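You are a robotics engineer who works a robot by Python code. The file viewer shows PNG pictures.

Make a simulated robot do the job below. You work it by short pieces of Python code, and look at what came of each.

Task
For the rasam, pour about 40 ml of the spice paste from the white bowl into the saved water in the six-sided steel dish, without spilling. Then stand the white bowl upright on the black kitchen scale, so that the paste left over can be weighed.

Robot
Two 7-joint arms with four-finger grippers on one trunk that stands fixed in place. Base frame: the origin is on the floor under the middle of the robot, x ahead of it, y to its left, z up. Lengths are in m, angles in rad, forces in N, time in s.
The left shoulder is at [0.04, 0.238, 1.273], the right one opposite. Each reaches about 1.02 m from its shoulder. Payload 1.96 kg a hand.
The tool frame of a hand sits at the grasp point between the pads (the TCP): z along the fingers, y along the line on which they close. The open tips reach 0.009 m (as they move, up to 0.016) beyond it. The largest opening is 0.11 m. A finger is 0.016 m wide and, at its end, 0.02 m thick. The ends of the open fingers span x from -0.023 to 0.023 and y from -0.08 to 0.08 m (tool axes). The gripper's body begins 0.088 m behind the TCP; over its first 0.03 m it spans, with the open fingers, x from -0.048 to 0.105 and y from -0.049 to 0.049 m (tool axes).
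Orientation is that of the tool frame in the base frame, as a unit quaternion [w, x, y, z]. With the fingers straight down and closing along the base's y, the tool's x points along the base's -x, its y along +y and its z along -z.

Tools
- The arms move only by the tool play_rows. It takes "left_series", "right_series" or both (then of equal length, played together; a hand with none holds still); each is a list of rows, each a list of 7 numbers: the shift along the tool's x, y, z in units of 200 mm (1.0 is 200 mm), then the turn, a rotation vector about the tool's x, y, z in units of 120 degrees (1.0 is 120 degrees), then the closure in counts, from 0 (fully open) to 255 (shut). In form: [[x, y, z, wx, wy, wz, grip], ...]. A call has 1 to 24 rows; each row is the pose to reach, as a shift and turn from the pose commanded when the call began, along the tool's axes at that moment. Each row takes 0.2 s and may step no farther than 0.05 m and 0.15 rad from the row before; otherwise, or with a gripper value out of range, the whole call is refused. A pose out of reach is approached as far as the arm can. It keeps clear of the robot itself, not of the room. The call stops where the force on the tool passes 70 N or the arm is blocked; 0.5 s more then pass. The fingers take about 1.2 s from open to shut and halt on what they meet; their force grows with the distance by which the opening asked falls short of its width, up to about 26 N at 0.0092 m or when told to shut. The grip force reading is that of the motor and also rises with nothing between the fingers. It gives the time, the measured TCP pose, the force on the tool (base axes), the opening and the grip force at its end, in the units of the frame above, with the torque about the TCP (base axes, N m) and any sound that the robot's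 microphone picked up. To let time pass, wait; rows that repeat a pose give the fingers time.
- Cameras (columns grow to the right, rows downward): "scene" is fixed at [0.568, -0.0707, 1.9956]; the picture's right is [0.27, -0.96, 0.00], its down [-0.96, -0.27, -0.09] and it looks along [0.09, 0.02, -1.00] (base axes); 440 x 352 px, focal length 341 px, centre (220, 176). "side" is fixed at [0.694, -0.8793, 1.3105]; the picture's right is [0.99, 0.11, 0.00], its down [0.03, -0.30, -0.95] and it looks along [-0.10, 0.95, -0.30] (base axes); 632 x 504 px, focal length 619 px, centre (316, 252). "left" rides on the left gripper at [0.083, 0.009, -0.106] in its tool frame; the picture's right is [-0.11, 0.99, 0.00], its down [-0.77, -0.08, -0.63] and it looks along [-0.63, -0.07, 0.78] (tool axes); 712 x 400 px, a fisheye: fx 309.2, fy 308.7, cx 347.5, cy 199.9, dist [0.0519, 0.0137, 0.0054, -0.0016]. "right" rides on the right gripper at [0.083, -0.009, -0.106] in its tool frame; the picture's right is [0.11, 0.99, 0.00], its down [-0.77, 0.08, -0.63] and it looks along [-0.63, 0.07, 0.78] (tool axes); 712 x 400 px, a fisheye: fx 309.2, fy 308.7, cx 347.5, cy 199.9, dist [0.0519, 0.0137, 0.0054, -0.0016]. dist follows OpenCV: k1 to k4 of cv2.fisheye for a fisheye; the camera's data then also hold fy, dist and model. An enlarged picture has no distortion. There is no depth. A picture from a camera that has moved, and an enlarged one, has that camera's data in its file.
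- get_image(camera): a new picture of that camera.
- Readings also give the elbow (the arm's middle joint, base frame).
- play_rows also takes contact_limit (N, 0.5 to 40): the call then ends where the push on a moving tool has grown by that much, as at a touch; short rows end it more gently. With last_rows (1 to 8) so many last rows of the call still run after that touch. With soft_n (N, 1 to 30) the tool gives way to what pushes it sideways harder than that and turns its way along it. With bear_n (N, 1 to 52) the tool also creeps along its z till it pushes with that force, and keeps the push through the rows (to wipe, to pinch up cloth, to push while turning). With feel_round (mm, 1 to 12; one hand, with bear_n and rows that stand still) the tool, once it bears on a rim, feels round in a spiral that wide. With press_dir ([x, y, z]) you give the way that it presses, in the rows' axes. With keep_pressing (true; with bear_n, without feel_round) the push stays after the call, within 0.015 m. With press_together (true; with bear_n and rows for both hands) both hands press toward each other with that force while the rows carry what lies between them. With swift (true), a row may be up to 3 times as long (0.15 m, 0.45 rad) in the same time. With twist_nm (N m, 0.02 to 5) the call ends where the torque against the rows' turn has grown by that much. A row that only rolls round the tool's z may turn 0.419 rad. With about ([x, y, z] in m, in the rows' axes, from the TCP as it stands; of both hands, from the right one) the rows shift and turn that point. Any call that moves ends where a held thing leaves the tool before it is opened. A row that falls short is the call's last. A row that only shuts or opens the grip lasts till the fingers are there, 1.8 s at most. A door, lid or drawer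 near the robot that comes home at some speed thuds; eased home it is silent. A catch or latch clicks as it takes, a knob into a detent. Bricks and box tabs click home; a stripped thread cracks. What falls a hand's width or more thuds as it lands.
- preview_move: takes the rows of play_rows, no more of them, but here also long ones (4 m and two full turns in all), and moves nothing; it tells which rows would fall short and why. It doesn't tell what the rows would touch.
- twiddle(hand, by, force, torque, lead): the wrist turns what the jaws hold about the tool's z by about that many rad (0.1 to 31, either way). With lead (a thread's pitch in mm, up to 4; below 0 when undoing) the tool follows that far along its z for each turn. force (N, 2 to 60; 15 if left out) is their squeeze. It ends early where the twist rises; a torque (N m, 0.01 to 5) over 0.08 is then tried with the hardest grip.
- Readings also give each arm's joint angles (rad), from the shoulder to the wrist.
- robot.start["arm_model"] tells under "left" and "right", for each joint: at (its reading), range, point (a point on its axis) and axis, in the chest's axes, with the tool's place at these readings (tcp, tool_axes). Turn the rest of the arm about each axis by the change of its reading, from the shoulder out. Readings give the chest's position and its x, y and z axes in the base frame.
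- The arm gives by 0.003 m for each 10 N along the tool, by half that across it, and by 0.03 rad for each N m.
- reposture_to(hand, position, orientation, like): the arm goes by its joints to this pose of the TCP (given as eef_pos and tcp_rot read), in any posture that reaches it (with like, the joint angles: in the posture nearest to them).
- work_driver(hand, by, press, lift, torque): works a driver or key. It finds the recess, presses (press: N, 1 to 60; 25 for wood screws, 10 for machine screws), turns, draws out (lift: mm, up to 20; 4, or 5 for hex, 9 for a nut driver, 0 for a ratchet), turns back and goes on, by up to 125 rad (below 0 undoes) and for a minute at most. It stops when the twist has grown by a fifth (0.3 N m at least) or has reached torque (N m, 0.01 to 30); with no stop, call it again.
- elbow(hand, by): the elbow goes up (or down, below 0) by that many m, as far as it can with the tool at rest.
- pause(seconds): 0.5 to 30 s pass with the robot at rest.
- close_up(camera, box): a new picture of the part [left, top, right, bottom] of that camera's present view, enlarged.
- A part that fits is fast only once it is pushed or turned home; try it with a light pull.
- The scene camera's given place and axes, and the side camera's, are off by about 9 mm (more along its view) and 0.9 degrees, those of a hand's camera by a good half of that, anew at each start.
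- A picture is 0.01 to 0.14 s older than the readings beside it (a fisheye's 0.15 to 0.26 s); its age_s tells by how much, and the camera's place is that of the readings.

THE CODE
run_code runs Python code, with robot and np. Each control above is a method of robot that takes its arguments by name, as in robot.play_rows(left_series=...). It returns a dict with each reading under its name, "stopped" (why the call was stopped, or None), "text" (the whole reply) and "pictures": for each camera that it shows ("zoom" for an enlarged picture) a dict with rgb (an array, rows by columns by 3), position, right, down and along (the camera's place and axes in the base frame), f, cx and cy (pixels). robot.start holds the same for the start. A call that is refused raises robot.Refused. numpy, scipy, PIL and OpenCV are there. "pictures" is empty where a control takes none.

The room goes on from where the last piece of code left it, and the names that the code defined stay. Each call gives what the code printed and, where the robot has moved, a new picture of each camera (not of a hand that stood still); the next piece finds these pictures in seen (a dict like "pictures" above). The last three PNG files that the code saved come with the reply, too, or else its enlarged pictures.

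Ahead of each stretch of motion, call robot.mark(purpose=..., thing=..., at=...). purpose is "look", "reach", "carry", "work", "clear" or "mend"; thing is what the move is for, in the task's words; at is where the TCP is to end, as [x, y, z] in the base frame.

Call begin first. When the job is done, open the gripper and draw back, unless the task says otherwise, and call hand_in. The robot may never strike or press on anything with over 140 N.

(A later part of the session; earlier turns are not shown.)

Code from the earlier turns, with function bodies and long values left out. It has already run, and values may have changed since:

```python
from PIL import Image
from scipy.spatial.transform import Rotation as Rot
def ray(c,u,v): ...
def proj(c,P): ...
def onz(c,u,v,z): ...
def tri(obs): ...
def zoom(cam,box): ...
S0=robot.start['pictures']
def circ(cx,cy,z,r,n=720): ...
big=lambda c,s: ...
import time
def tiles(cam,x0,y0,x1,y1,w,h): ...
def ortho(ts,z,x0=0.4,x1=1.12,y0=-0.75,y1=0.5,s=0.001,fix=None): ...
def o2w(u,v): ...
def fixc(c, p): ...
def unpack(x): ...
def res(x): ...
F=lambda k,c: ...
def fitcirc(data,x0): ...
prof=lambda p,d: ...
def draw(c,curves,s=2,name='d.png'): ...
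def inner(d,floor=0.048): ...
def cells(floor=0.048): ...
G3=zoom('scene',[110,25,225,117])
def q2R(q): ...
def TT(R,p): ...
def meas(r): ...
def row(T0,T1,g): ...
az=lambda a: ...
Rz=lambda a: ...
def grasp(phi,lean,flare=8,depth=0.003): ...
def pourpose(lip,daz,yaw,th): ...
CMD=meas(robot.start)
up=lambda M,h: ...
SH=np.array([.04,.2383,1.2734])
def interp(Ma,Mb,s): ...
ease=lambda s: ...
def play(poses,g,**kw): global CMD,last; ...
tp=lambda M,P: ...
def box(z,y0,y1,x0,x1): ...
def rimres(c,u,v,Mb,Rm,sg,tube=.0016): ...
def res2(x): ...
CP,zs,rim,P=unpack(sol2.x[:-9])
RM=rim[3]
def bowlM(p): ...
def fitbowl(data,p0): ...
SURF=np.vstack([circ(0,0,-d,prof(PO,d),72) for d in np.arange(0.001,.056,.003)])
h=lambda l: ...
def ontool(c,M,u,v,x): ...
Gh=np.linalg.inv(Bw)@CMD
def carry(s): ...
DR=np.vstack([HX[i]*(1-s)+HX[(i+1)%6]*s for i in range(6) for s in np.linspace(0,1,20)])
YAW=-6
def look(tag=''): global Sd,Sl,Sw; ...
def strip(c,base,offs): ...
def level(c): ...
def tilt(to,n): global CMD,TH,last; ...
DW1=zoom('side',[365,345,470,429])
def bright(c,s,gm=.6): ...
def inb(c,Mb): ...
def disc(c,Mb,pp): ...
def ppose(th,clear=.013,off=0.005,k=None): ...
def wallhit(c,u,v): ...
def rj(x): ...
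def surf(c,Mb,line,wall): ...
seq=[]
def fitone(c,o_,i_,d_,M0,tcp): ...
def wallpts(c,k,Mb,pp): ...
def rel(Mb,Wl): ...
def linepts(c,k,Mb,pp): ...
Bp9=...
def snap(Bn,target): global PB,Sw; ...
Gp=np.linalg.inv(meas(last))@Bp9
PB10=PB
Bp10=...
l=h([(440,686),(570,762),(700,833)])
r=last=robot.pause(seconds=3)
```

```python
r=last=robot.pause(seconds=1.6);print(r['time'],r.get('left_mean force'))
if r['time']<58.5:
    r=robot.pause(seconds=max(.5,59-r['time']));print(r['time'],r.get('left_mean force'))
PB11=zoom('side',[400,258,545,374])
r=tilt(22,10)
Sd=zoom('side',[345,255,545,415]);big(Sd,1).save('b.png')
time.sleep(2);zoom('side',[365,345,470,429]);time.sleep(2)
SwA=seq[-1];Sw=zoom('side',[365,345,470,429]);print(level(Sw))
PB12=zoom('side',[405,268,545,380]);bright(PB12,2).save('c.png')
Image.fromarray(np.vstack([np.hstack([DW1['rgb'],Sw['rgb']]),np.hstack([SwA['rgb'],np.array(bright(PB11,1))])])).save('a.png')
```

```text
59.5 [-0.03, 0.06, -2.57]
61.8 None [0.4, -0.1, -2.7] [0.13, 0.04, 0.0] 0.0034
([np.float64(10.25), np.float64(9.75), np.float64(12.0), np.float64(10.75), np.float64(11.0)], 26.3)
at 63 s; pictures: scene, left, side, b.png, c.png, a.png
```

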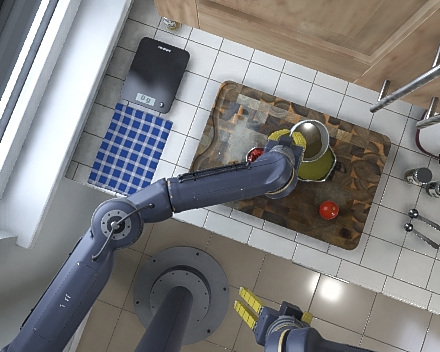

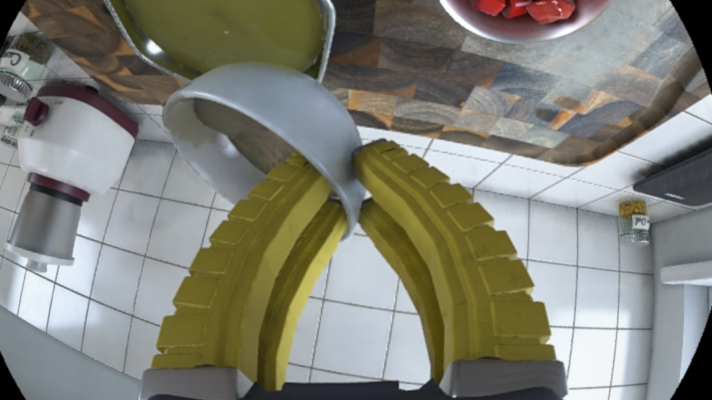

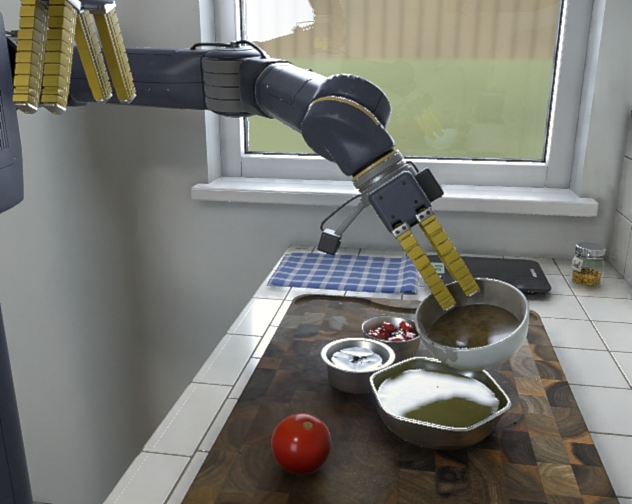

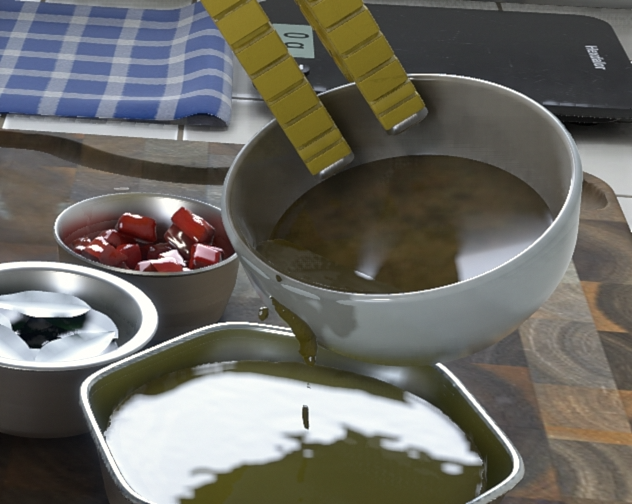

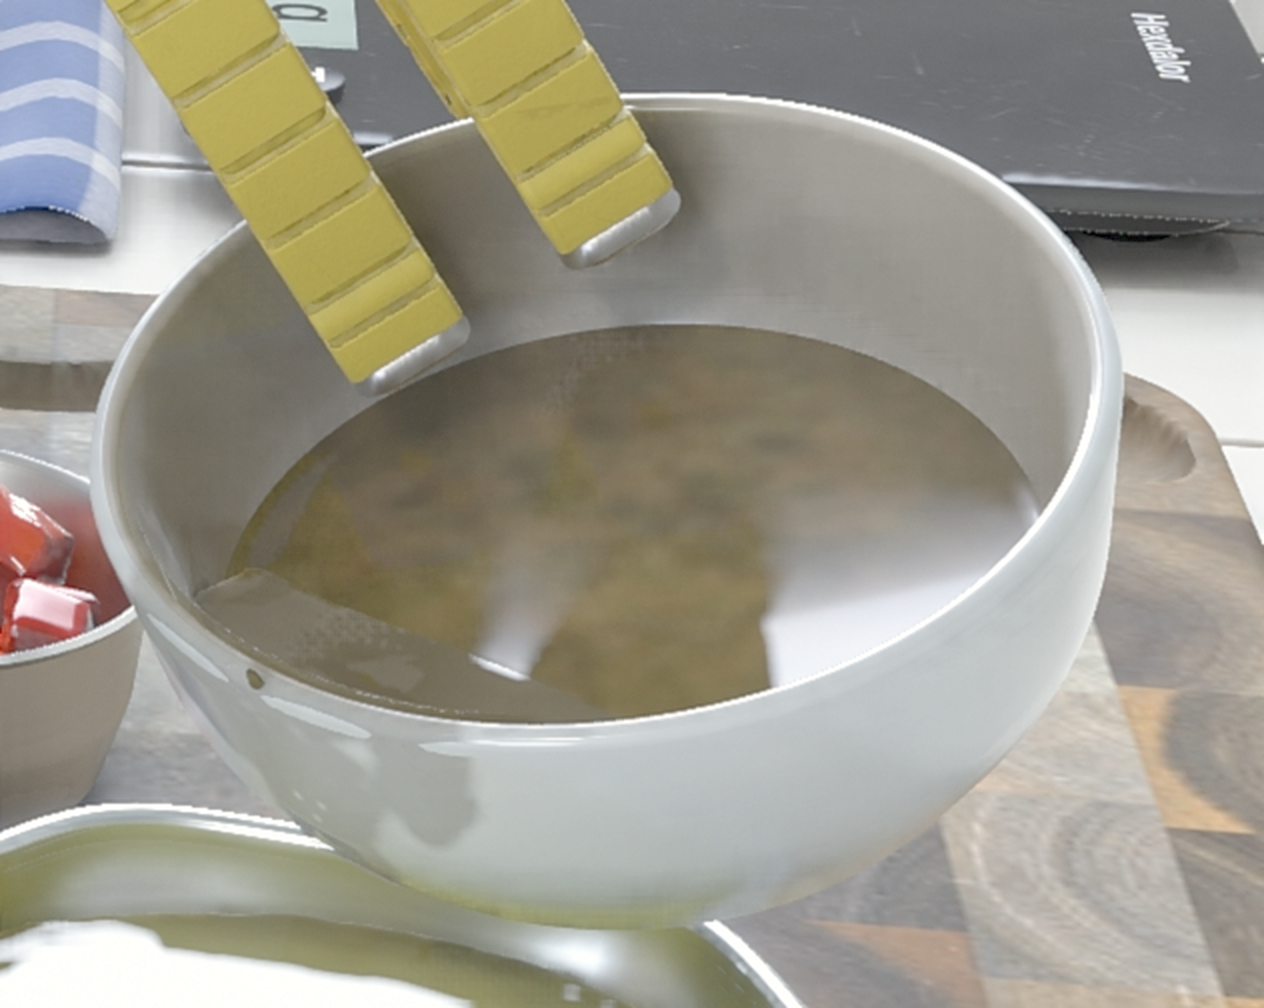

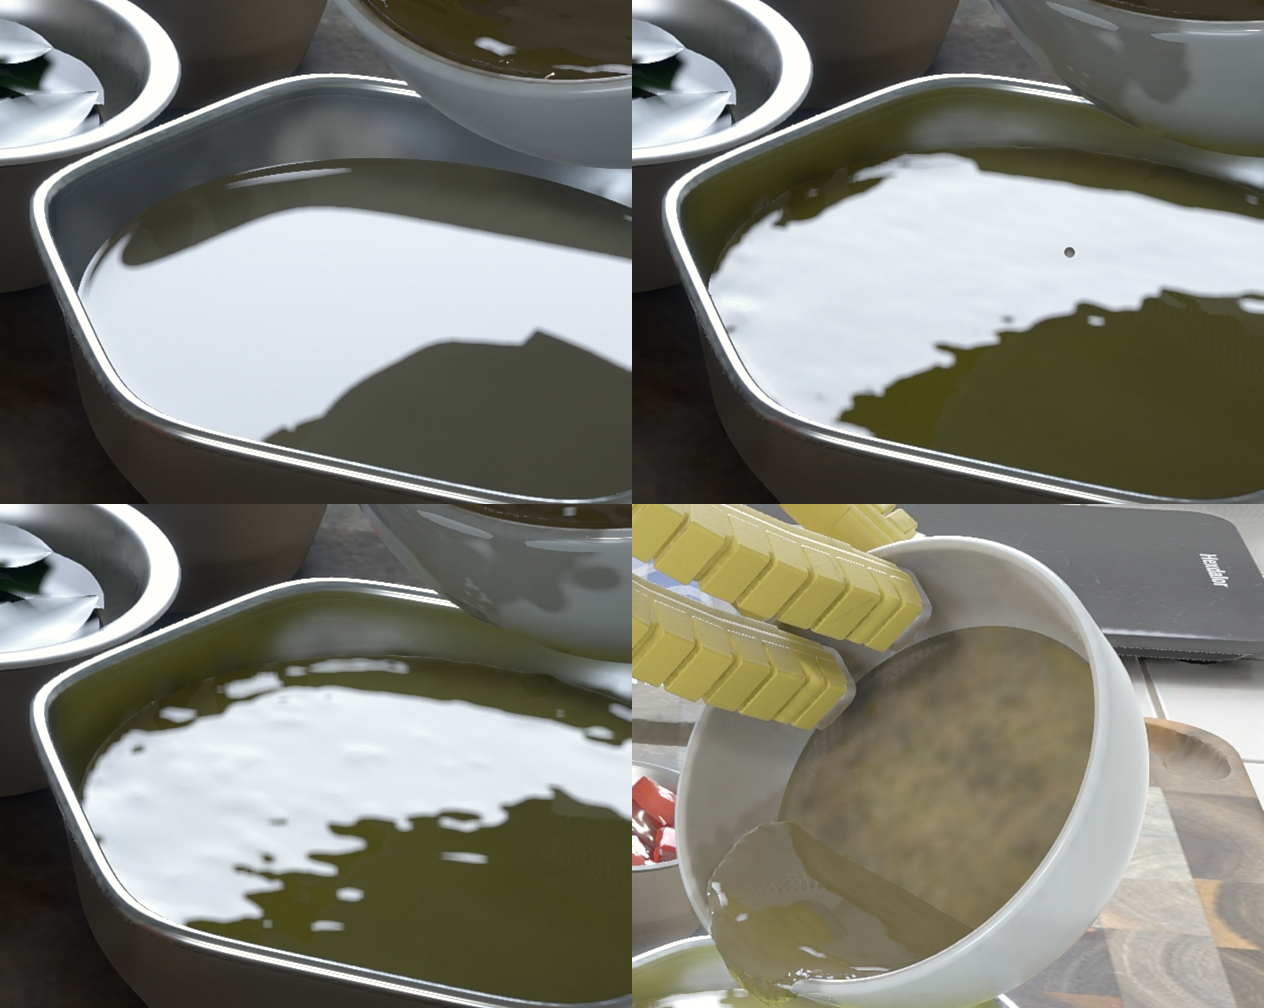

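```python
Bp12=fitone(PB12,[(90,470),(690,92),(900,130),(1030,205),(160,293),(420,132)],[(540,723),(780,686),(980,577),(1091,380)],[(232,560),(310,451),(500,349),(690,324),(860,353),(970,418),(1032,500)],ppose(22),CMD[:3,3])
l=h([(330,602),(500,670),(600,713)]);surf(PB12,Bp12,l,None);print(linepts(PB12,'side',Bp12,l),wallpts(PB12,'side',Bp12,h([(225,580),(198,598)])))
Sc12=zoom('scene',[280,112,353,170]);bright(Sc12,3).save('a.png')
Q1=zoom('side',[300,300,600,500]);big(Q1,2).save('b.png')
Q2=zoom('scene',[255,95,385,215]);big(Q2,3).save('c.png')
```

```text
res 1.1676363812226573
 tilt 20.8 h [-0.0143 -0.0141 -0.0141] V level 49.7 V slope(lip+3) 53.1 cap 154.5
[[44.1, -27.9, -14.3], [44.7, -2.5, -14.1], [44.7, 12.0, -14.1]] [[40.2, -41.1, -15.1], [31.4, -38.0, -13.8]]
at 63 s; pictures: a.png, b.png, c.png
```

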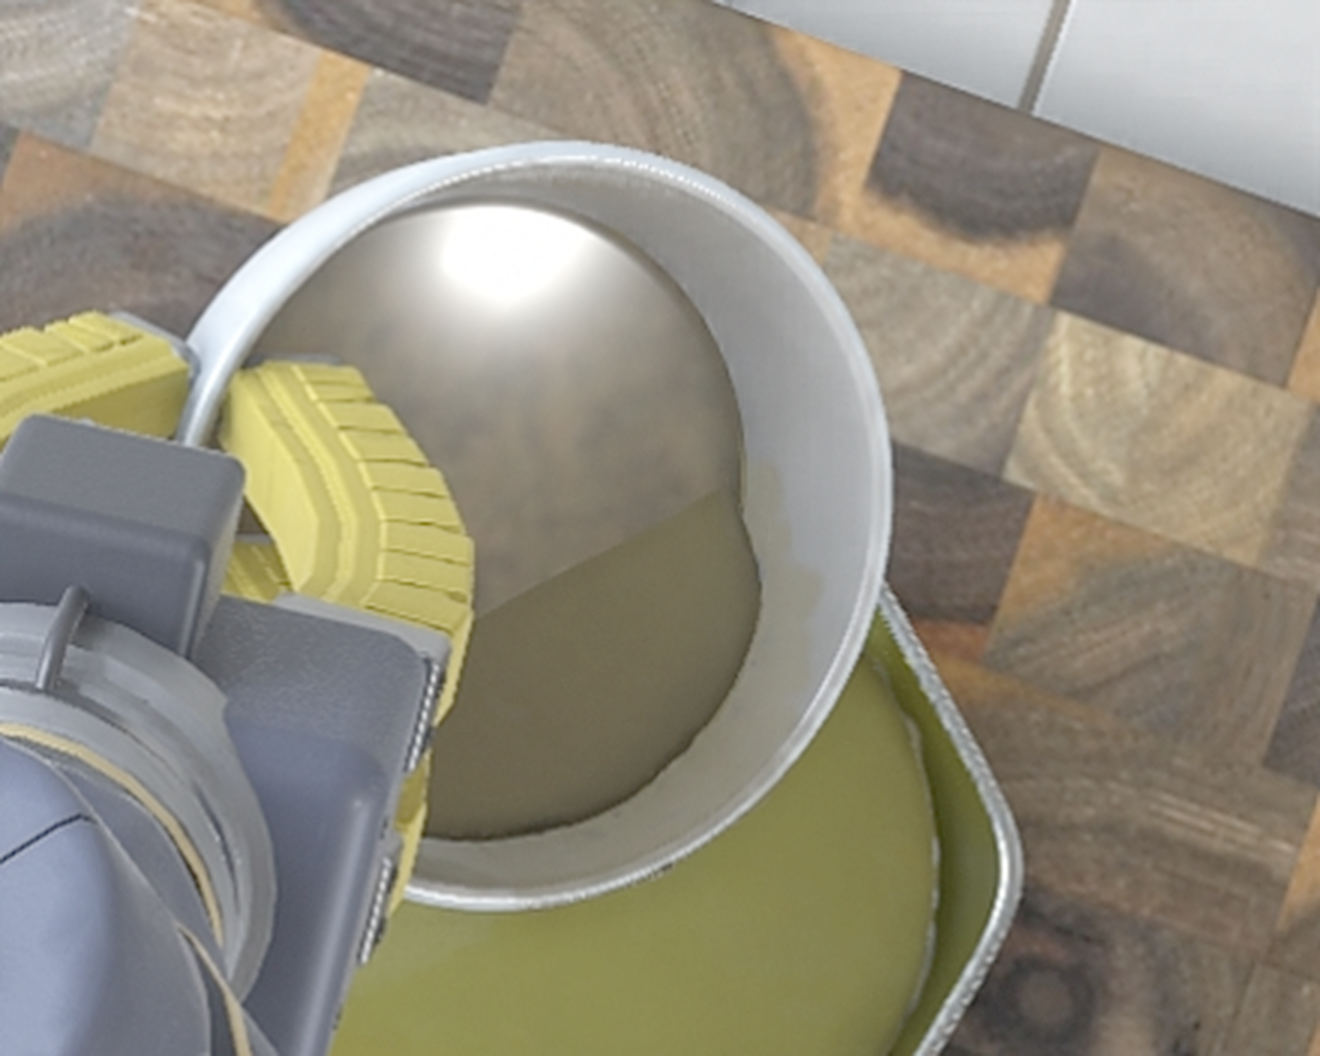

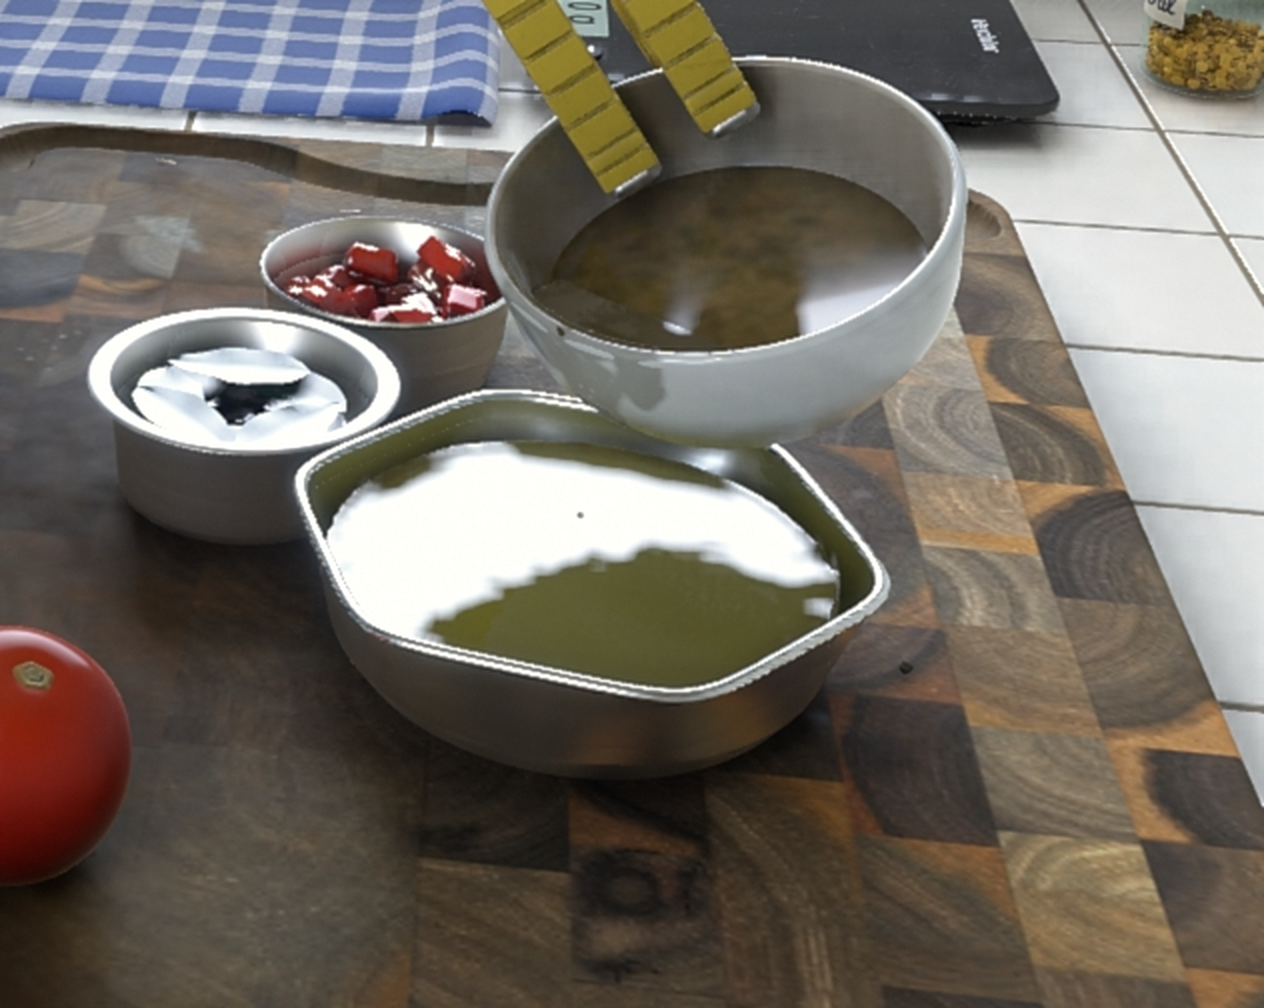

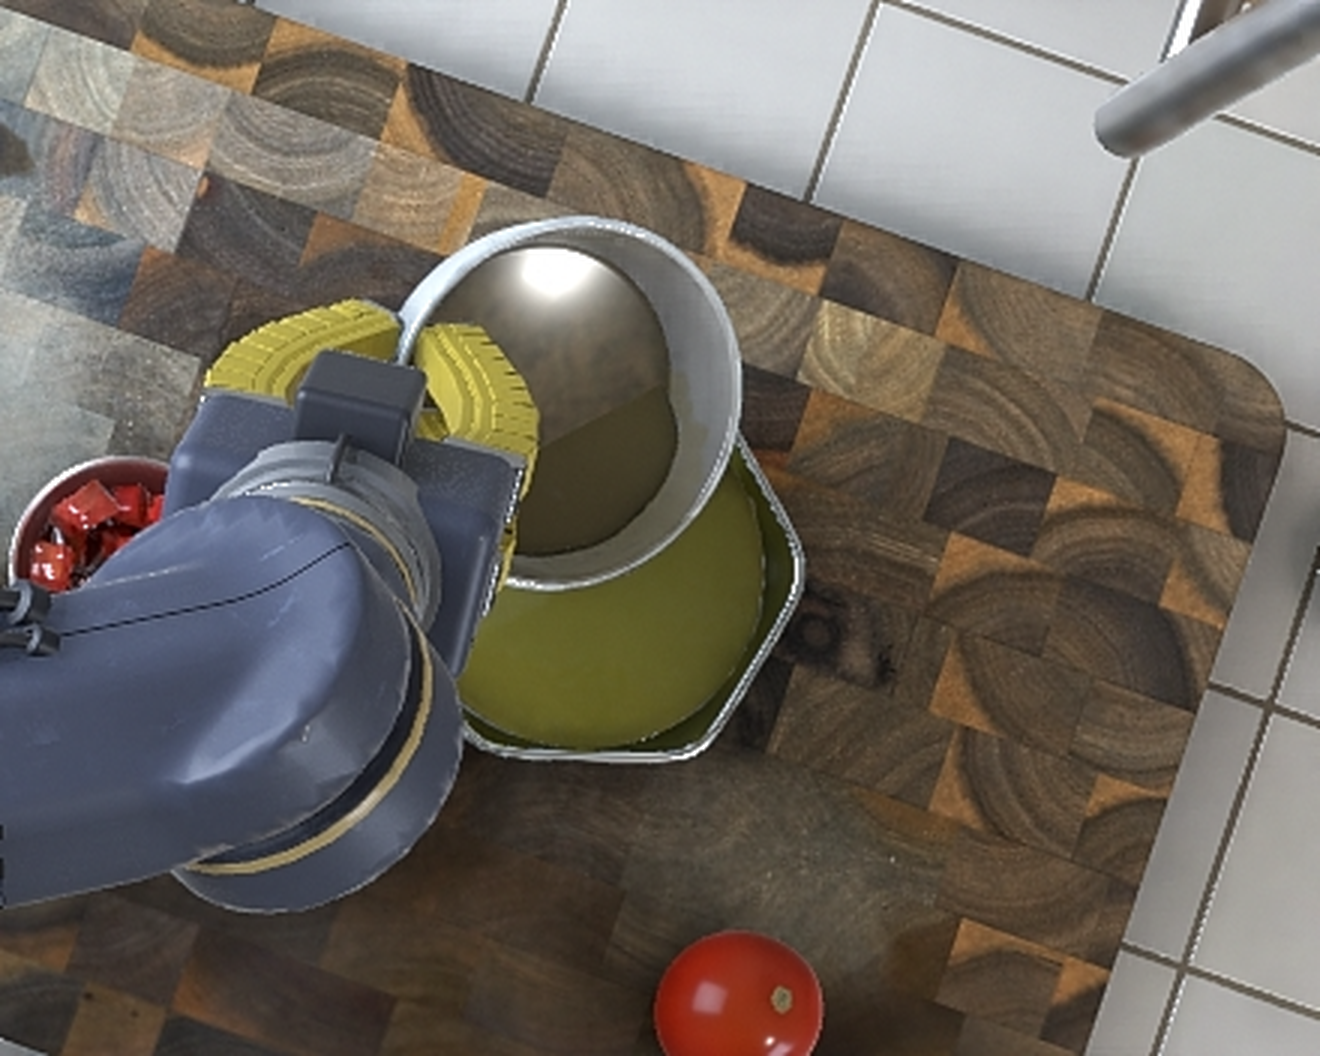

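```python
cG3=F('scene',G3);ZS=zs['s']
sc=np.array([onz(cG3,u,v,ZS) for u,v in [(126,38),(313,100),(222,346),(32,283)]]);print(sc.mean(0))
cs=F('scene',S0['scene']);print('wall foot',onz(cs,200/3,520/3,.9),onz(cs,385/3,55/3,.9))
Gc=interp(np.linalg.inv(Bp12)@CMD,Gh,.5);print(np.degrees(Rot.from_matrix(Gc[:3,:3].T@Gh[:3,:3]).as_rotvec()),(Gc-Gh)[:3,3])
BS=TT(Rz(80),[sc.mean(0)[0]+.006,sc.mean(0)[1],ZS+.056])
Bs0=CMD@np.linalg.inv(Gc)
def carry2(s):
    lev=ease(np.clip(s/.35,0,1));a=ease(s)
    R0=interp(Bs0,TT(Rz(YAW),[0,0,0]),lev)[:3,:3]
    p=Bs0[:3,3]*(1-a)+BS[:3,3]*a
    p[2]=Bs0[2,3]+(1.056-Bs0[2,3])*ease(np.clip(s/.25,0,1))+(BS[2,3]+.014-1.056)*ease(np.clip((s-.55)/.45,0,1))
    return TT(Rz((80-YAW)*a)@R0,p)
n=24;bp=[carry2((i+1)/n) for i in range(n)]
for M in bp[1::2]:
    Tt=M@Gc;w=Tt[:3,3]-.228*Tt[:3,2]-SH;D_=np.linalg.norm(w);a_=(.4437**2-.345**2+D_**2)/2/D_;rr=np.sqrt(.4437**2-a_**2);u=w/D_
    print(M[:3,3].round(3),'low',tp(M,SURF)[:,2].min().round(3),'dish gap',np.linalg.norm(tp(M,SURF)[:,None]-DR[None],axis=2).min().round(3),'reach',D_.round(3),'elbow ymax',(SH[1]+a_*u[1]+rr*np.sqrt(1-u[1]**2)).round(3),'cam',tp(Tt,[.105,0,-.088]).round(3))
print(robot.preview_move(left_series=[row(CMD,M@Gc,255) for M in bp])['text'])
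```

```text
[0.89798165 0.24672458 0.91978617]
wall foot [0.51640716 0.43172401 0.9       ] [1.06219153 0.39390145 0.9       ]
[-0.16863972 -1.2840144  -2.90121247] [0.00322934 0.00018848 0.00074717]
[ 0.801 -0.248  1.049] low 0.988 dish gap 0.018 reach 0.734 elbow ymax 0.138 cam [[ 0.651 -0.194  1.068]]
[ 0.806 -0.22   1.053] low 0.994 dish gap 0.021 reach 0.728 elbow ymax 0.169 cam [[ 0.655 -0.174  1.08 ]]
[ 0.815 -0.179  1.056] low 0.999 dish gap 0.041 reach 0.716 elbow ymax 0.212 cam [[ 0.661 -0.146  1.089]]
[ 0.826 -0.127  1.056] low 1.001 dish gap 0.079 reach 0.699 elbow ymax 0.256 cam [[ 0.67  -0.114  1.093]]
[ 0.838 -0.068  1.056] low 1.001 dish gap 0.132 reach 0.683 elbow ymax 0.291 cam [[ 0.683 -0.082  1.093]]
[ 0.851 -0.005  1.056] low 1.001 dish gap 0.192 reach 0.674 elbow ymax 0.319 cam [[ 0.701 -0.048  1.093]]
[0.864 0.057 1.055] low 1.0 dish gap 0.253 reach 0.672 elbow ymax 0.341 cam [[ 0.724 -0.013  1.092]]
[0.877 0.116 1.045] low 0.99 dish gap 0.309 reach 0.678 elbow ymax 0.356 cam [[0.751 0.023 1.082]]
[0.888 0.168 1.028] low 0.973 dish gap 0.359 reach 0.689 elbow ymax 0.363 cam [[0.778 0.057 1.065]]
[0.896 0.209 1.01 ] low 0.955 dish gap 0.399 reach 0.702 elbow ymax 0.364 cam [[0.801 0.085 1.047]]
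[0.902 0.237 0.996] low 0.941 dish gap 0.425 reach 0.713 elbow ymax 0.362 cam [[0.817 0.105 1.033]]
[0.904 0.247 0.99 ] low 0.935 dish gap 0.435 reach 0.718 elbow ymax 0.36 cam [[0.823 0.113 1.027]]
every row is in reach
at 63 s; pictures: scene, side
```

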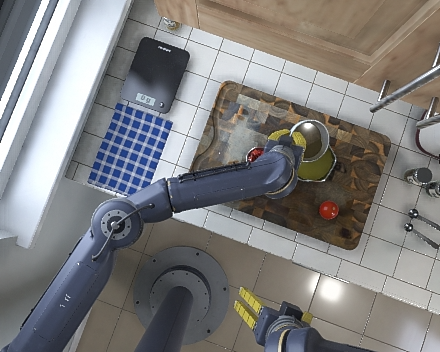

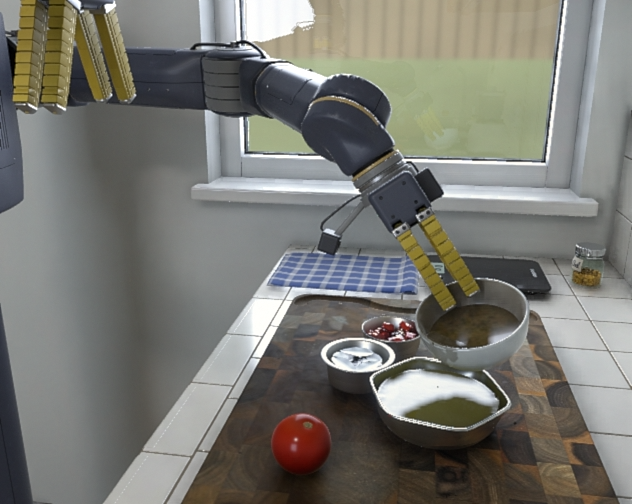

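```python
YS=92
def carry2(s):
    lev=ease(np.clip(s/.35,0,1));a=ease(s)
    R0=interp(Bs0,TT(Rz(YAW),[0,0,0]),lev)[:3,:3]
    p=Bs0[:3,3]*(1-a)+BS[:3,3]*a
    p[2]=Bs0[2,3]+(1.056-Bs0[2,3])*ease(np.clip(s/.25,0,1))+(BS[2,3]+.014-1.056)*ease(np.clip((s-.55)/.45,0,1))
    return TT(Rz((YS-YAW)*a)@R0,p)
bp=[carry2((i+1)/n) for i in range(n)]
pv=robot.preview_move(left_series=[row(CMD,M@Gc,255) for M in bp])['text'];print(pv)
if 'every row' in pv:
    robot.mark(purpose='carry',thing='white bowl',at=(up(bp[-1],-.014)@Gc)[:3,3].tolist())
    r=play([M@Gc for M in bp],255)
    U1=zoom('side',[440,205,550,293]);U2=zoom('scene',[115,30,200,98]);U3=zoom('left',[110,20,460,310])
    Bq=meas(r)@np.linalg.inv(Gc)
    cur=[(tp(Bq,circ(0,0,-.0016,RM,100)),(255,0,0)),(tp(Bq,circ(0,0,-.056,.026,60)),(0,255,0))]
    draw(F('side',U1),cur,2,'a.png');draw(F('scene',U2),cur,2,'b.png');draw(F('left',U3),cur,2,'c.png')
```

```text
every row is in reach
time: 68.2
left_eef_pos: [0.853, 0.2279, 0.9814]
left_tcp_rot: [-0.277, 0.765, -0.58, 0.033]
left_ft_force: [0.5, 0.4, -3.1]
left_wrist_torque: [-0.04, 0.15, -0.01]
left_grip_width: 0.0036
left_finger_force: 23.7
left_joint angles: [1.529, 0.236, -1.824, 0.873, -2.471, 1.555, -0.981]
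left_elbow: [0.4782, 0.311, 1.245]
right_eef_pos: [0.3808, -0.234, 1.2596]
right_tcp_rot: [0.0, 0.046, 0.999, 0.001]
right_ft_force: [-0.4, -0.7, 0.2]
right_wrist_torque: [-0.01, 0.04, 0.01]
right_grip_width: 0.11
right_finger_force: 0.0
right_joint angles: [1.852, 0.866, -1.21, 2.267, -1.941, 2.386, -2.431]
right_elbow: [0.334, -0.5572, 1.3703]
left joints allow a turn about the tool's z of: [2.094, -4.189]
chest position: [-0.0001, 0.0002, 1.2734]
chest axes: [[1.0, 0.0, -0.0001], [0.0, 1.0, 0.0001], [0.0001, -0.0001, 1.0]]
err [ 0.0008 -0.0011  0.0004] [-0.0004  0.0028 -0.0034] None
at 69 s; pictures: scene, left, side, a.png, b.png, c.png
```

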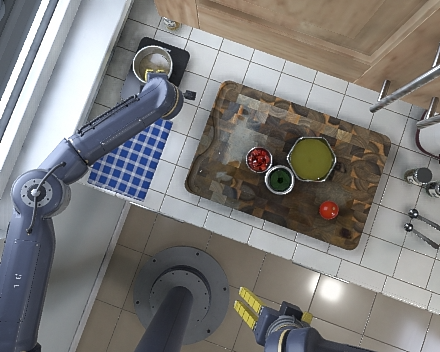

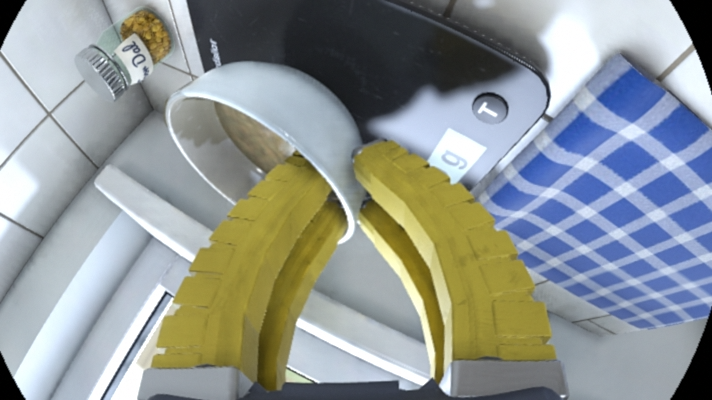

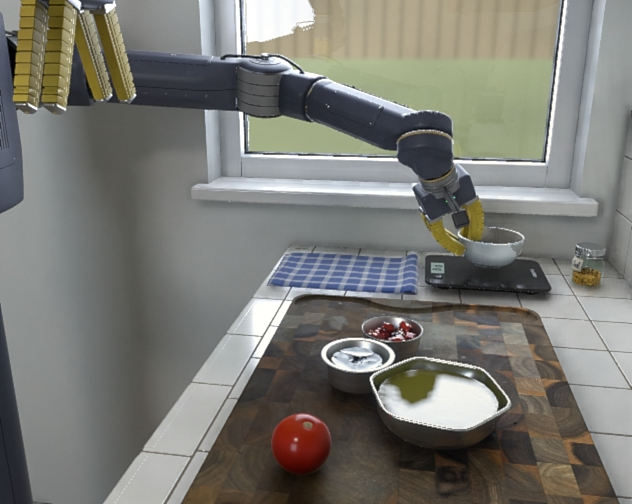

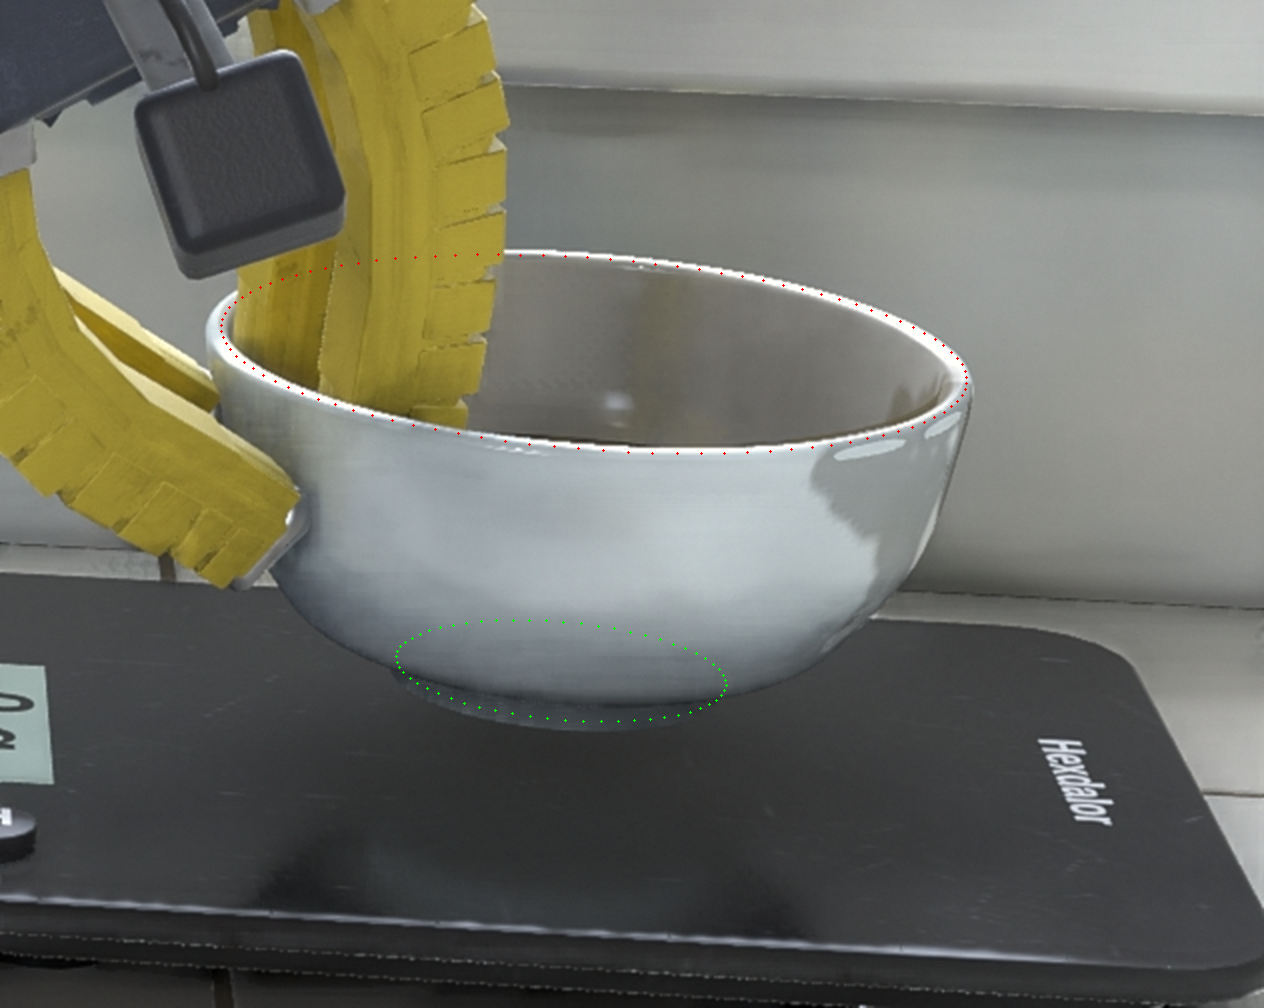

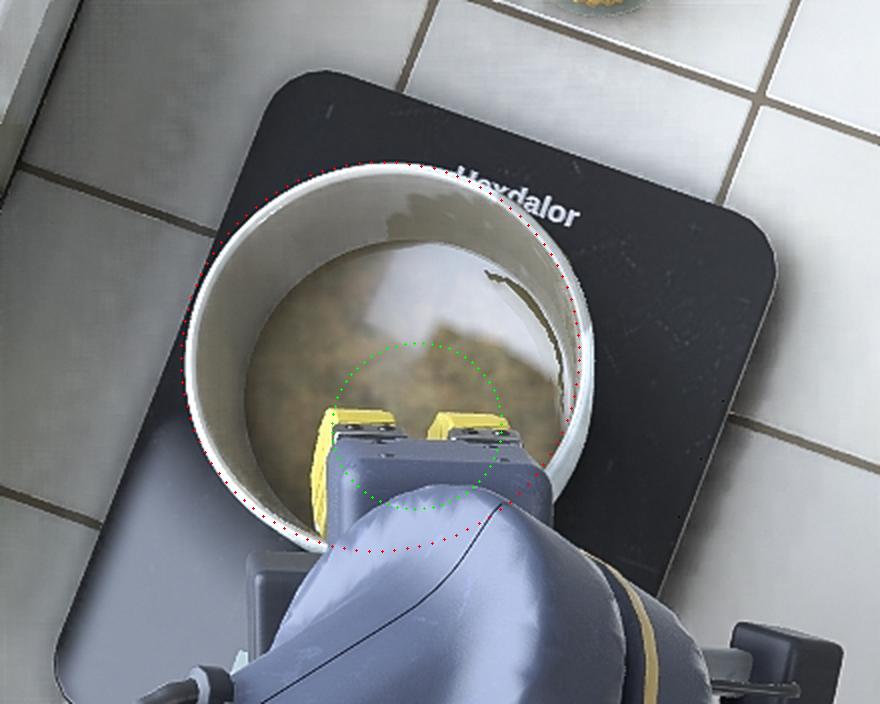

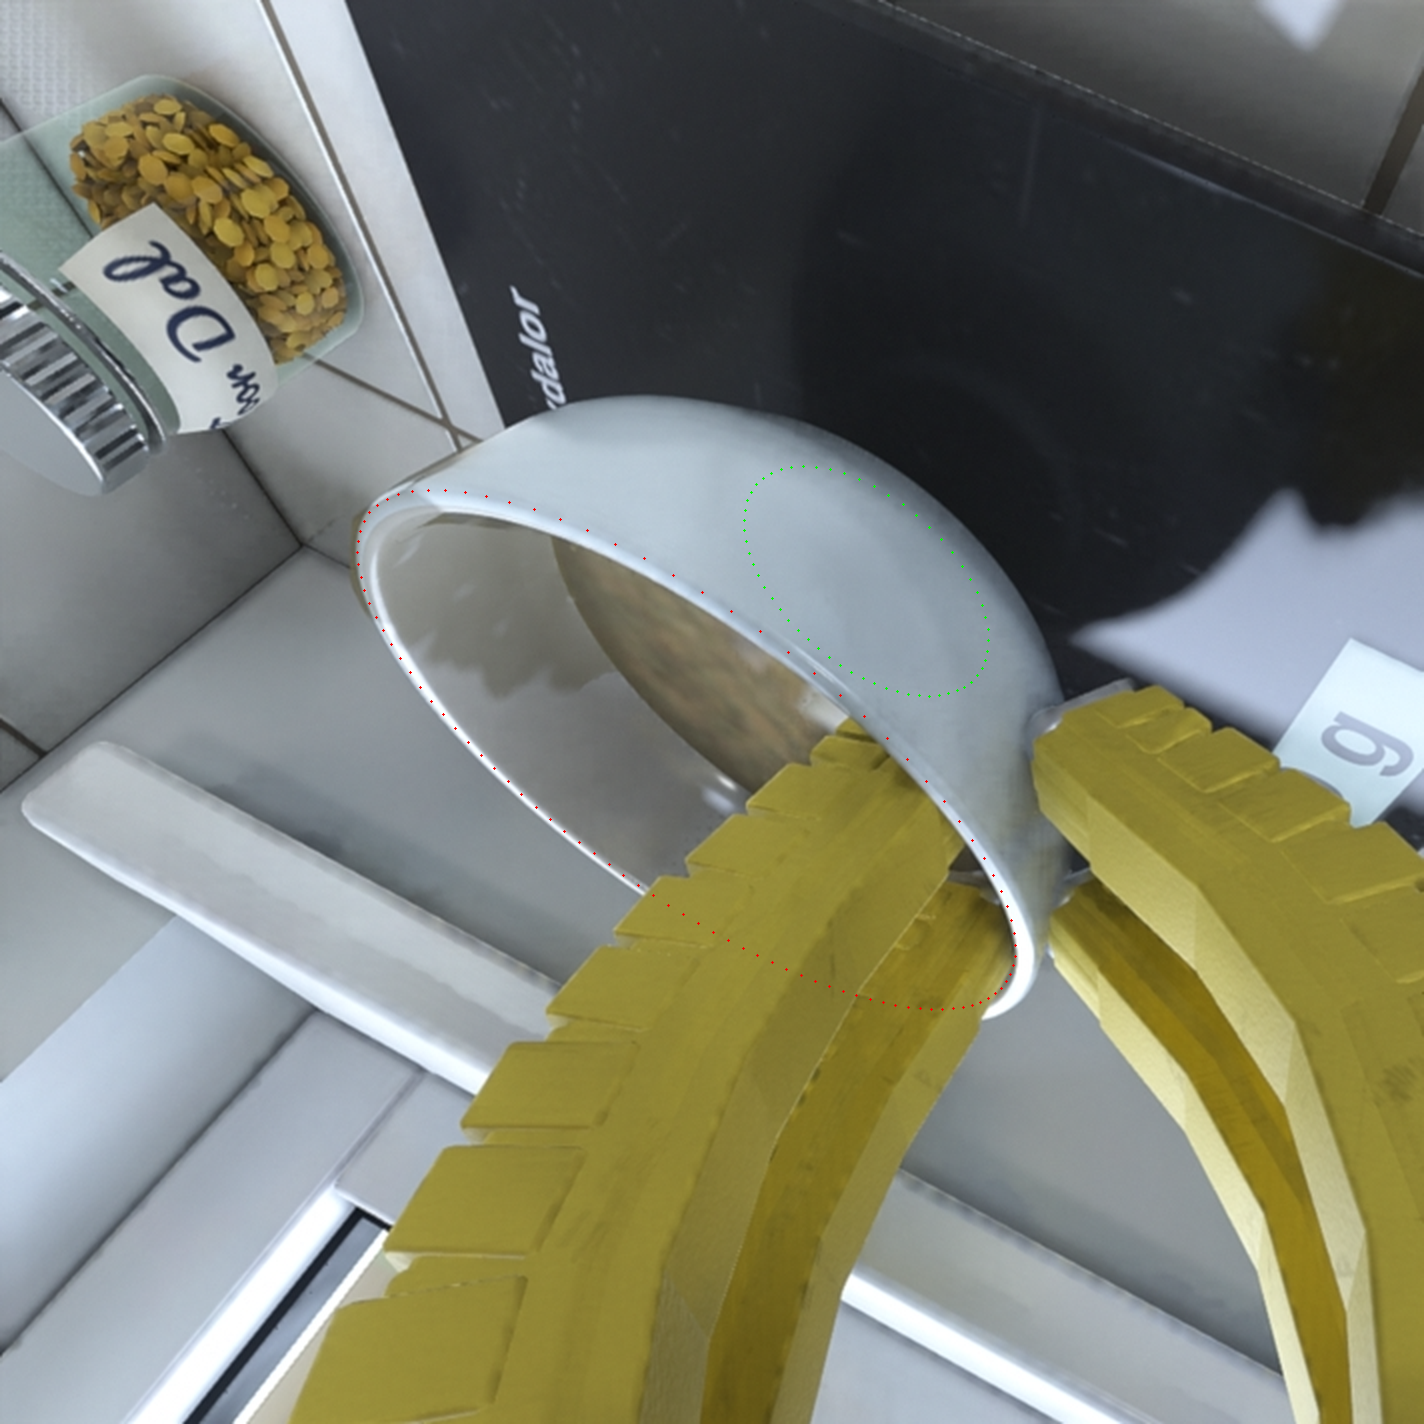

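```python
C0=CMD.copy();n=6
r=play([up(C0,-.0145*ease((i+1)/n)) for i in range(n)],255,contact_limit=4)
U1=zoom('side',[420,210,530,298]);U3=zoom('left',[300,40,560,240]);big(U1,2).save('a.png');big(U3,1).save('b.png')
```

```text
time: 72.3
left_eef_pos: [0.8526, 0.2277, 0.9679]
left_tcp_rot: [-0.277, 0.766, -0.58, 0.033]
left_ft_force: [0.7, 0.1, -3.3]
left_wrist_torque: [-0.04, 0.16, -0.03]
left_grip_width: 0.0036
left_finger_force: 24.0
left_joint angles: [1.508, 0.229, -1.824, 0.857, -2.475, 1.536, -0.97]
left_elbow: [0.4785, 0.3071, 1.2399]
right_eef_pos: [0.3808, -0.2339, 1.2596]
right_tcp_rot: [0.0, 0.046, 0.999, 0.001]
right_ft_force: [0.1, 0.3, 0.6]
right_wrist_torque: [0.03, 0.03, 0.0]
right_grip_width: 0.11
right_finger_force: 0.0
right_joint angles: [1.852, 0.866, -1.21, 2.267, -1.941, 2.386, -2.431]
right_elbow: [0.334, -0.5572, 1.3703]
left joints allow a turn about the tool's z of: [2.094, -4.014]
chest position: [-0.0001, 0.0003, 1.2734]
chest axes: [[1.0, 0.0, -0.0002], [0.0, 1.0, 0.0], [0.0002, 0.0, 1.0]]
err [ 0.0006 -0.0012 -0.0007] [-0.001   0.0027 -0.0045] None
at 73 s; pictures: scene, left, side, a.png, b.png
```

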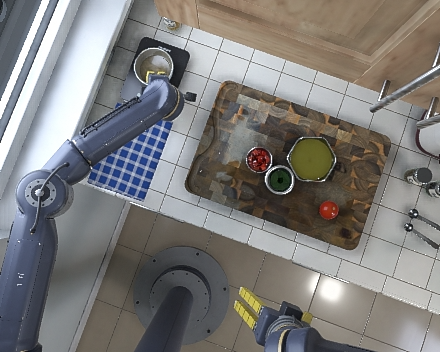

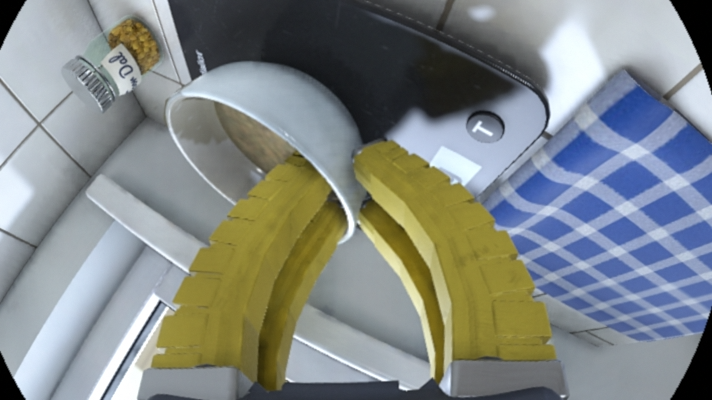

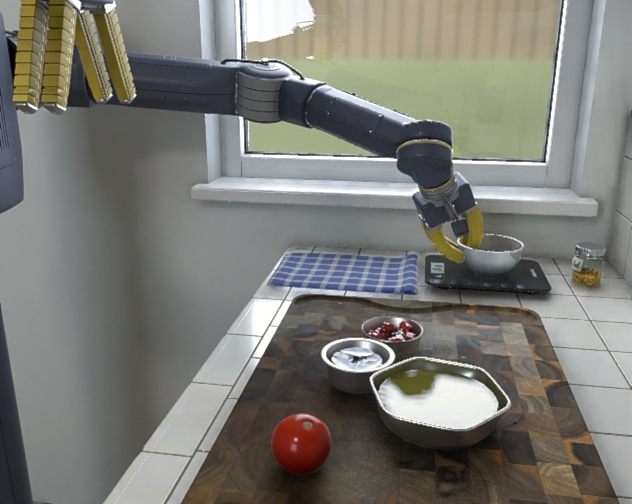

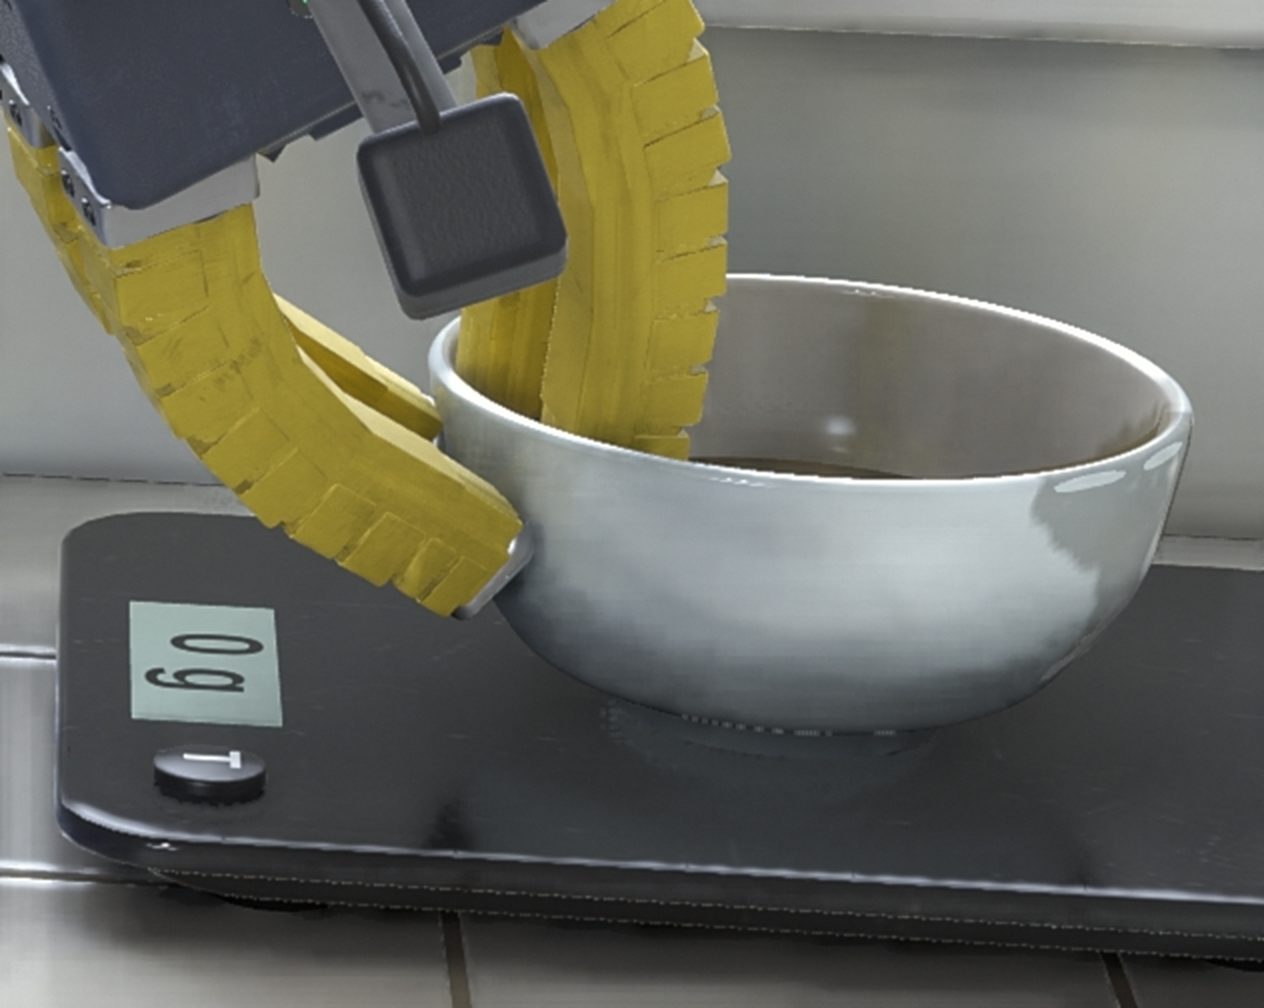

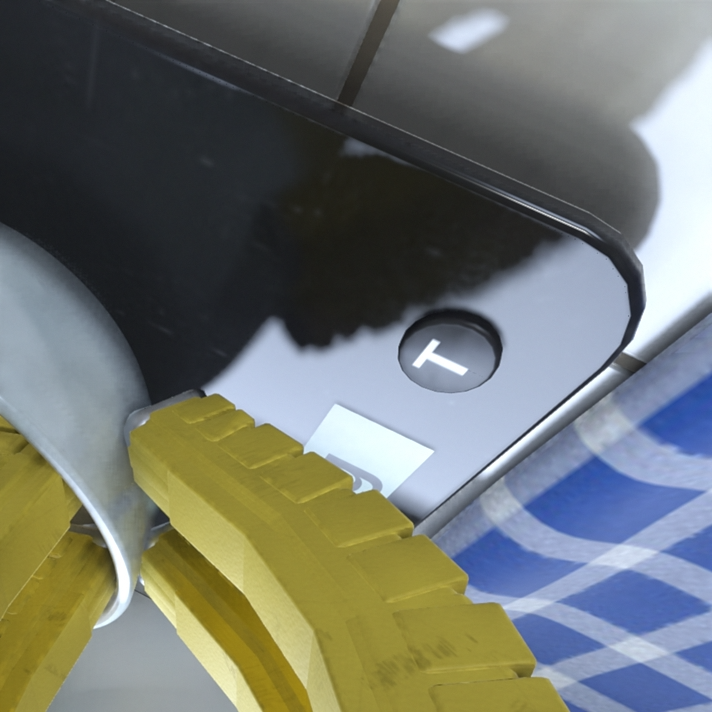

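```python
C0=CMD.copy()
r=play([up(C0,-.00125),up(C0,-.0025)],255,contact_limit=3.5)
U1=zoom('side',[420,210,530,298]);big(U1,2).save('a.png')
```

```text
time: 75.5
left_eef_pos: [0.8523, 0.228, 0.9661]
left_tcp_rot: [-0.278, 0.765, -0.58, 0.033]
left_ft_force: [0.5, 0.0, -0.2]
left_wrist_torque: [-0.01, 0.08, 0.02]
left_grip_width: 0.0036
left_finger_force: 23.7
left_joint angles: [1.506, 0.229, -1.824, 0.857, -2.477, 1.532, -0.969]
left_elbow: [0.4785, 0.3071, 1.2399]
right_eef_pos: [0.3806, -0.234, 1.2597]
right_tcp_rot: [0.0, 0.046, 0.999, 0.001]
right_ft_force: [0.3, -0.2, 0.9]
right_wrist_torque: [0.03, 0.04, -0.01]
right_grip_width: 0.11
right_finger_force: 0.0
right_joint angles: [1.852, 0.866, -1.21, 2.267, -1.941, 2.386, -2.431]
right_elbow: [0.334, -0.5572, 1.3703]
left joints allow a turn about the tool's z of: [2.094, -4.014]
chest position: [-0.0004, 0.0003, 1.2734]
chest axes: [[1.0, 0.0, 0.0001], [0.0, 1.0, 0.0], [-0.0001, 0.0, 1.0]]
err [ 0.     -0.0013 -0.0013] [ 0.0011  0.0016 -0.0033] None
at 76 s; pictures: scene, side, a.png
```

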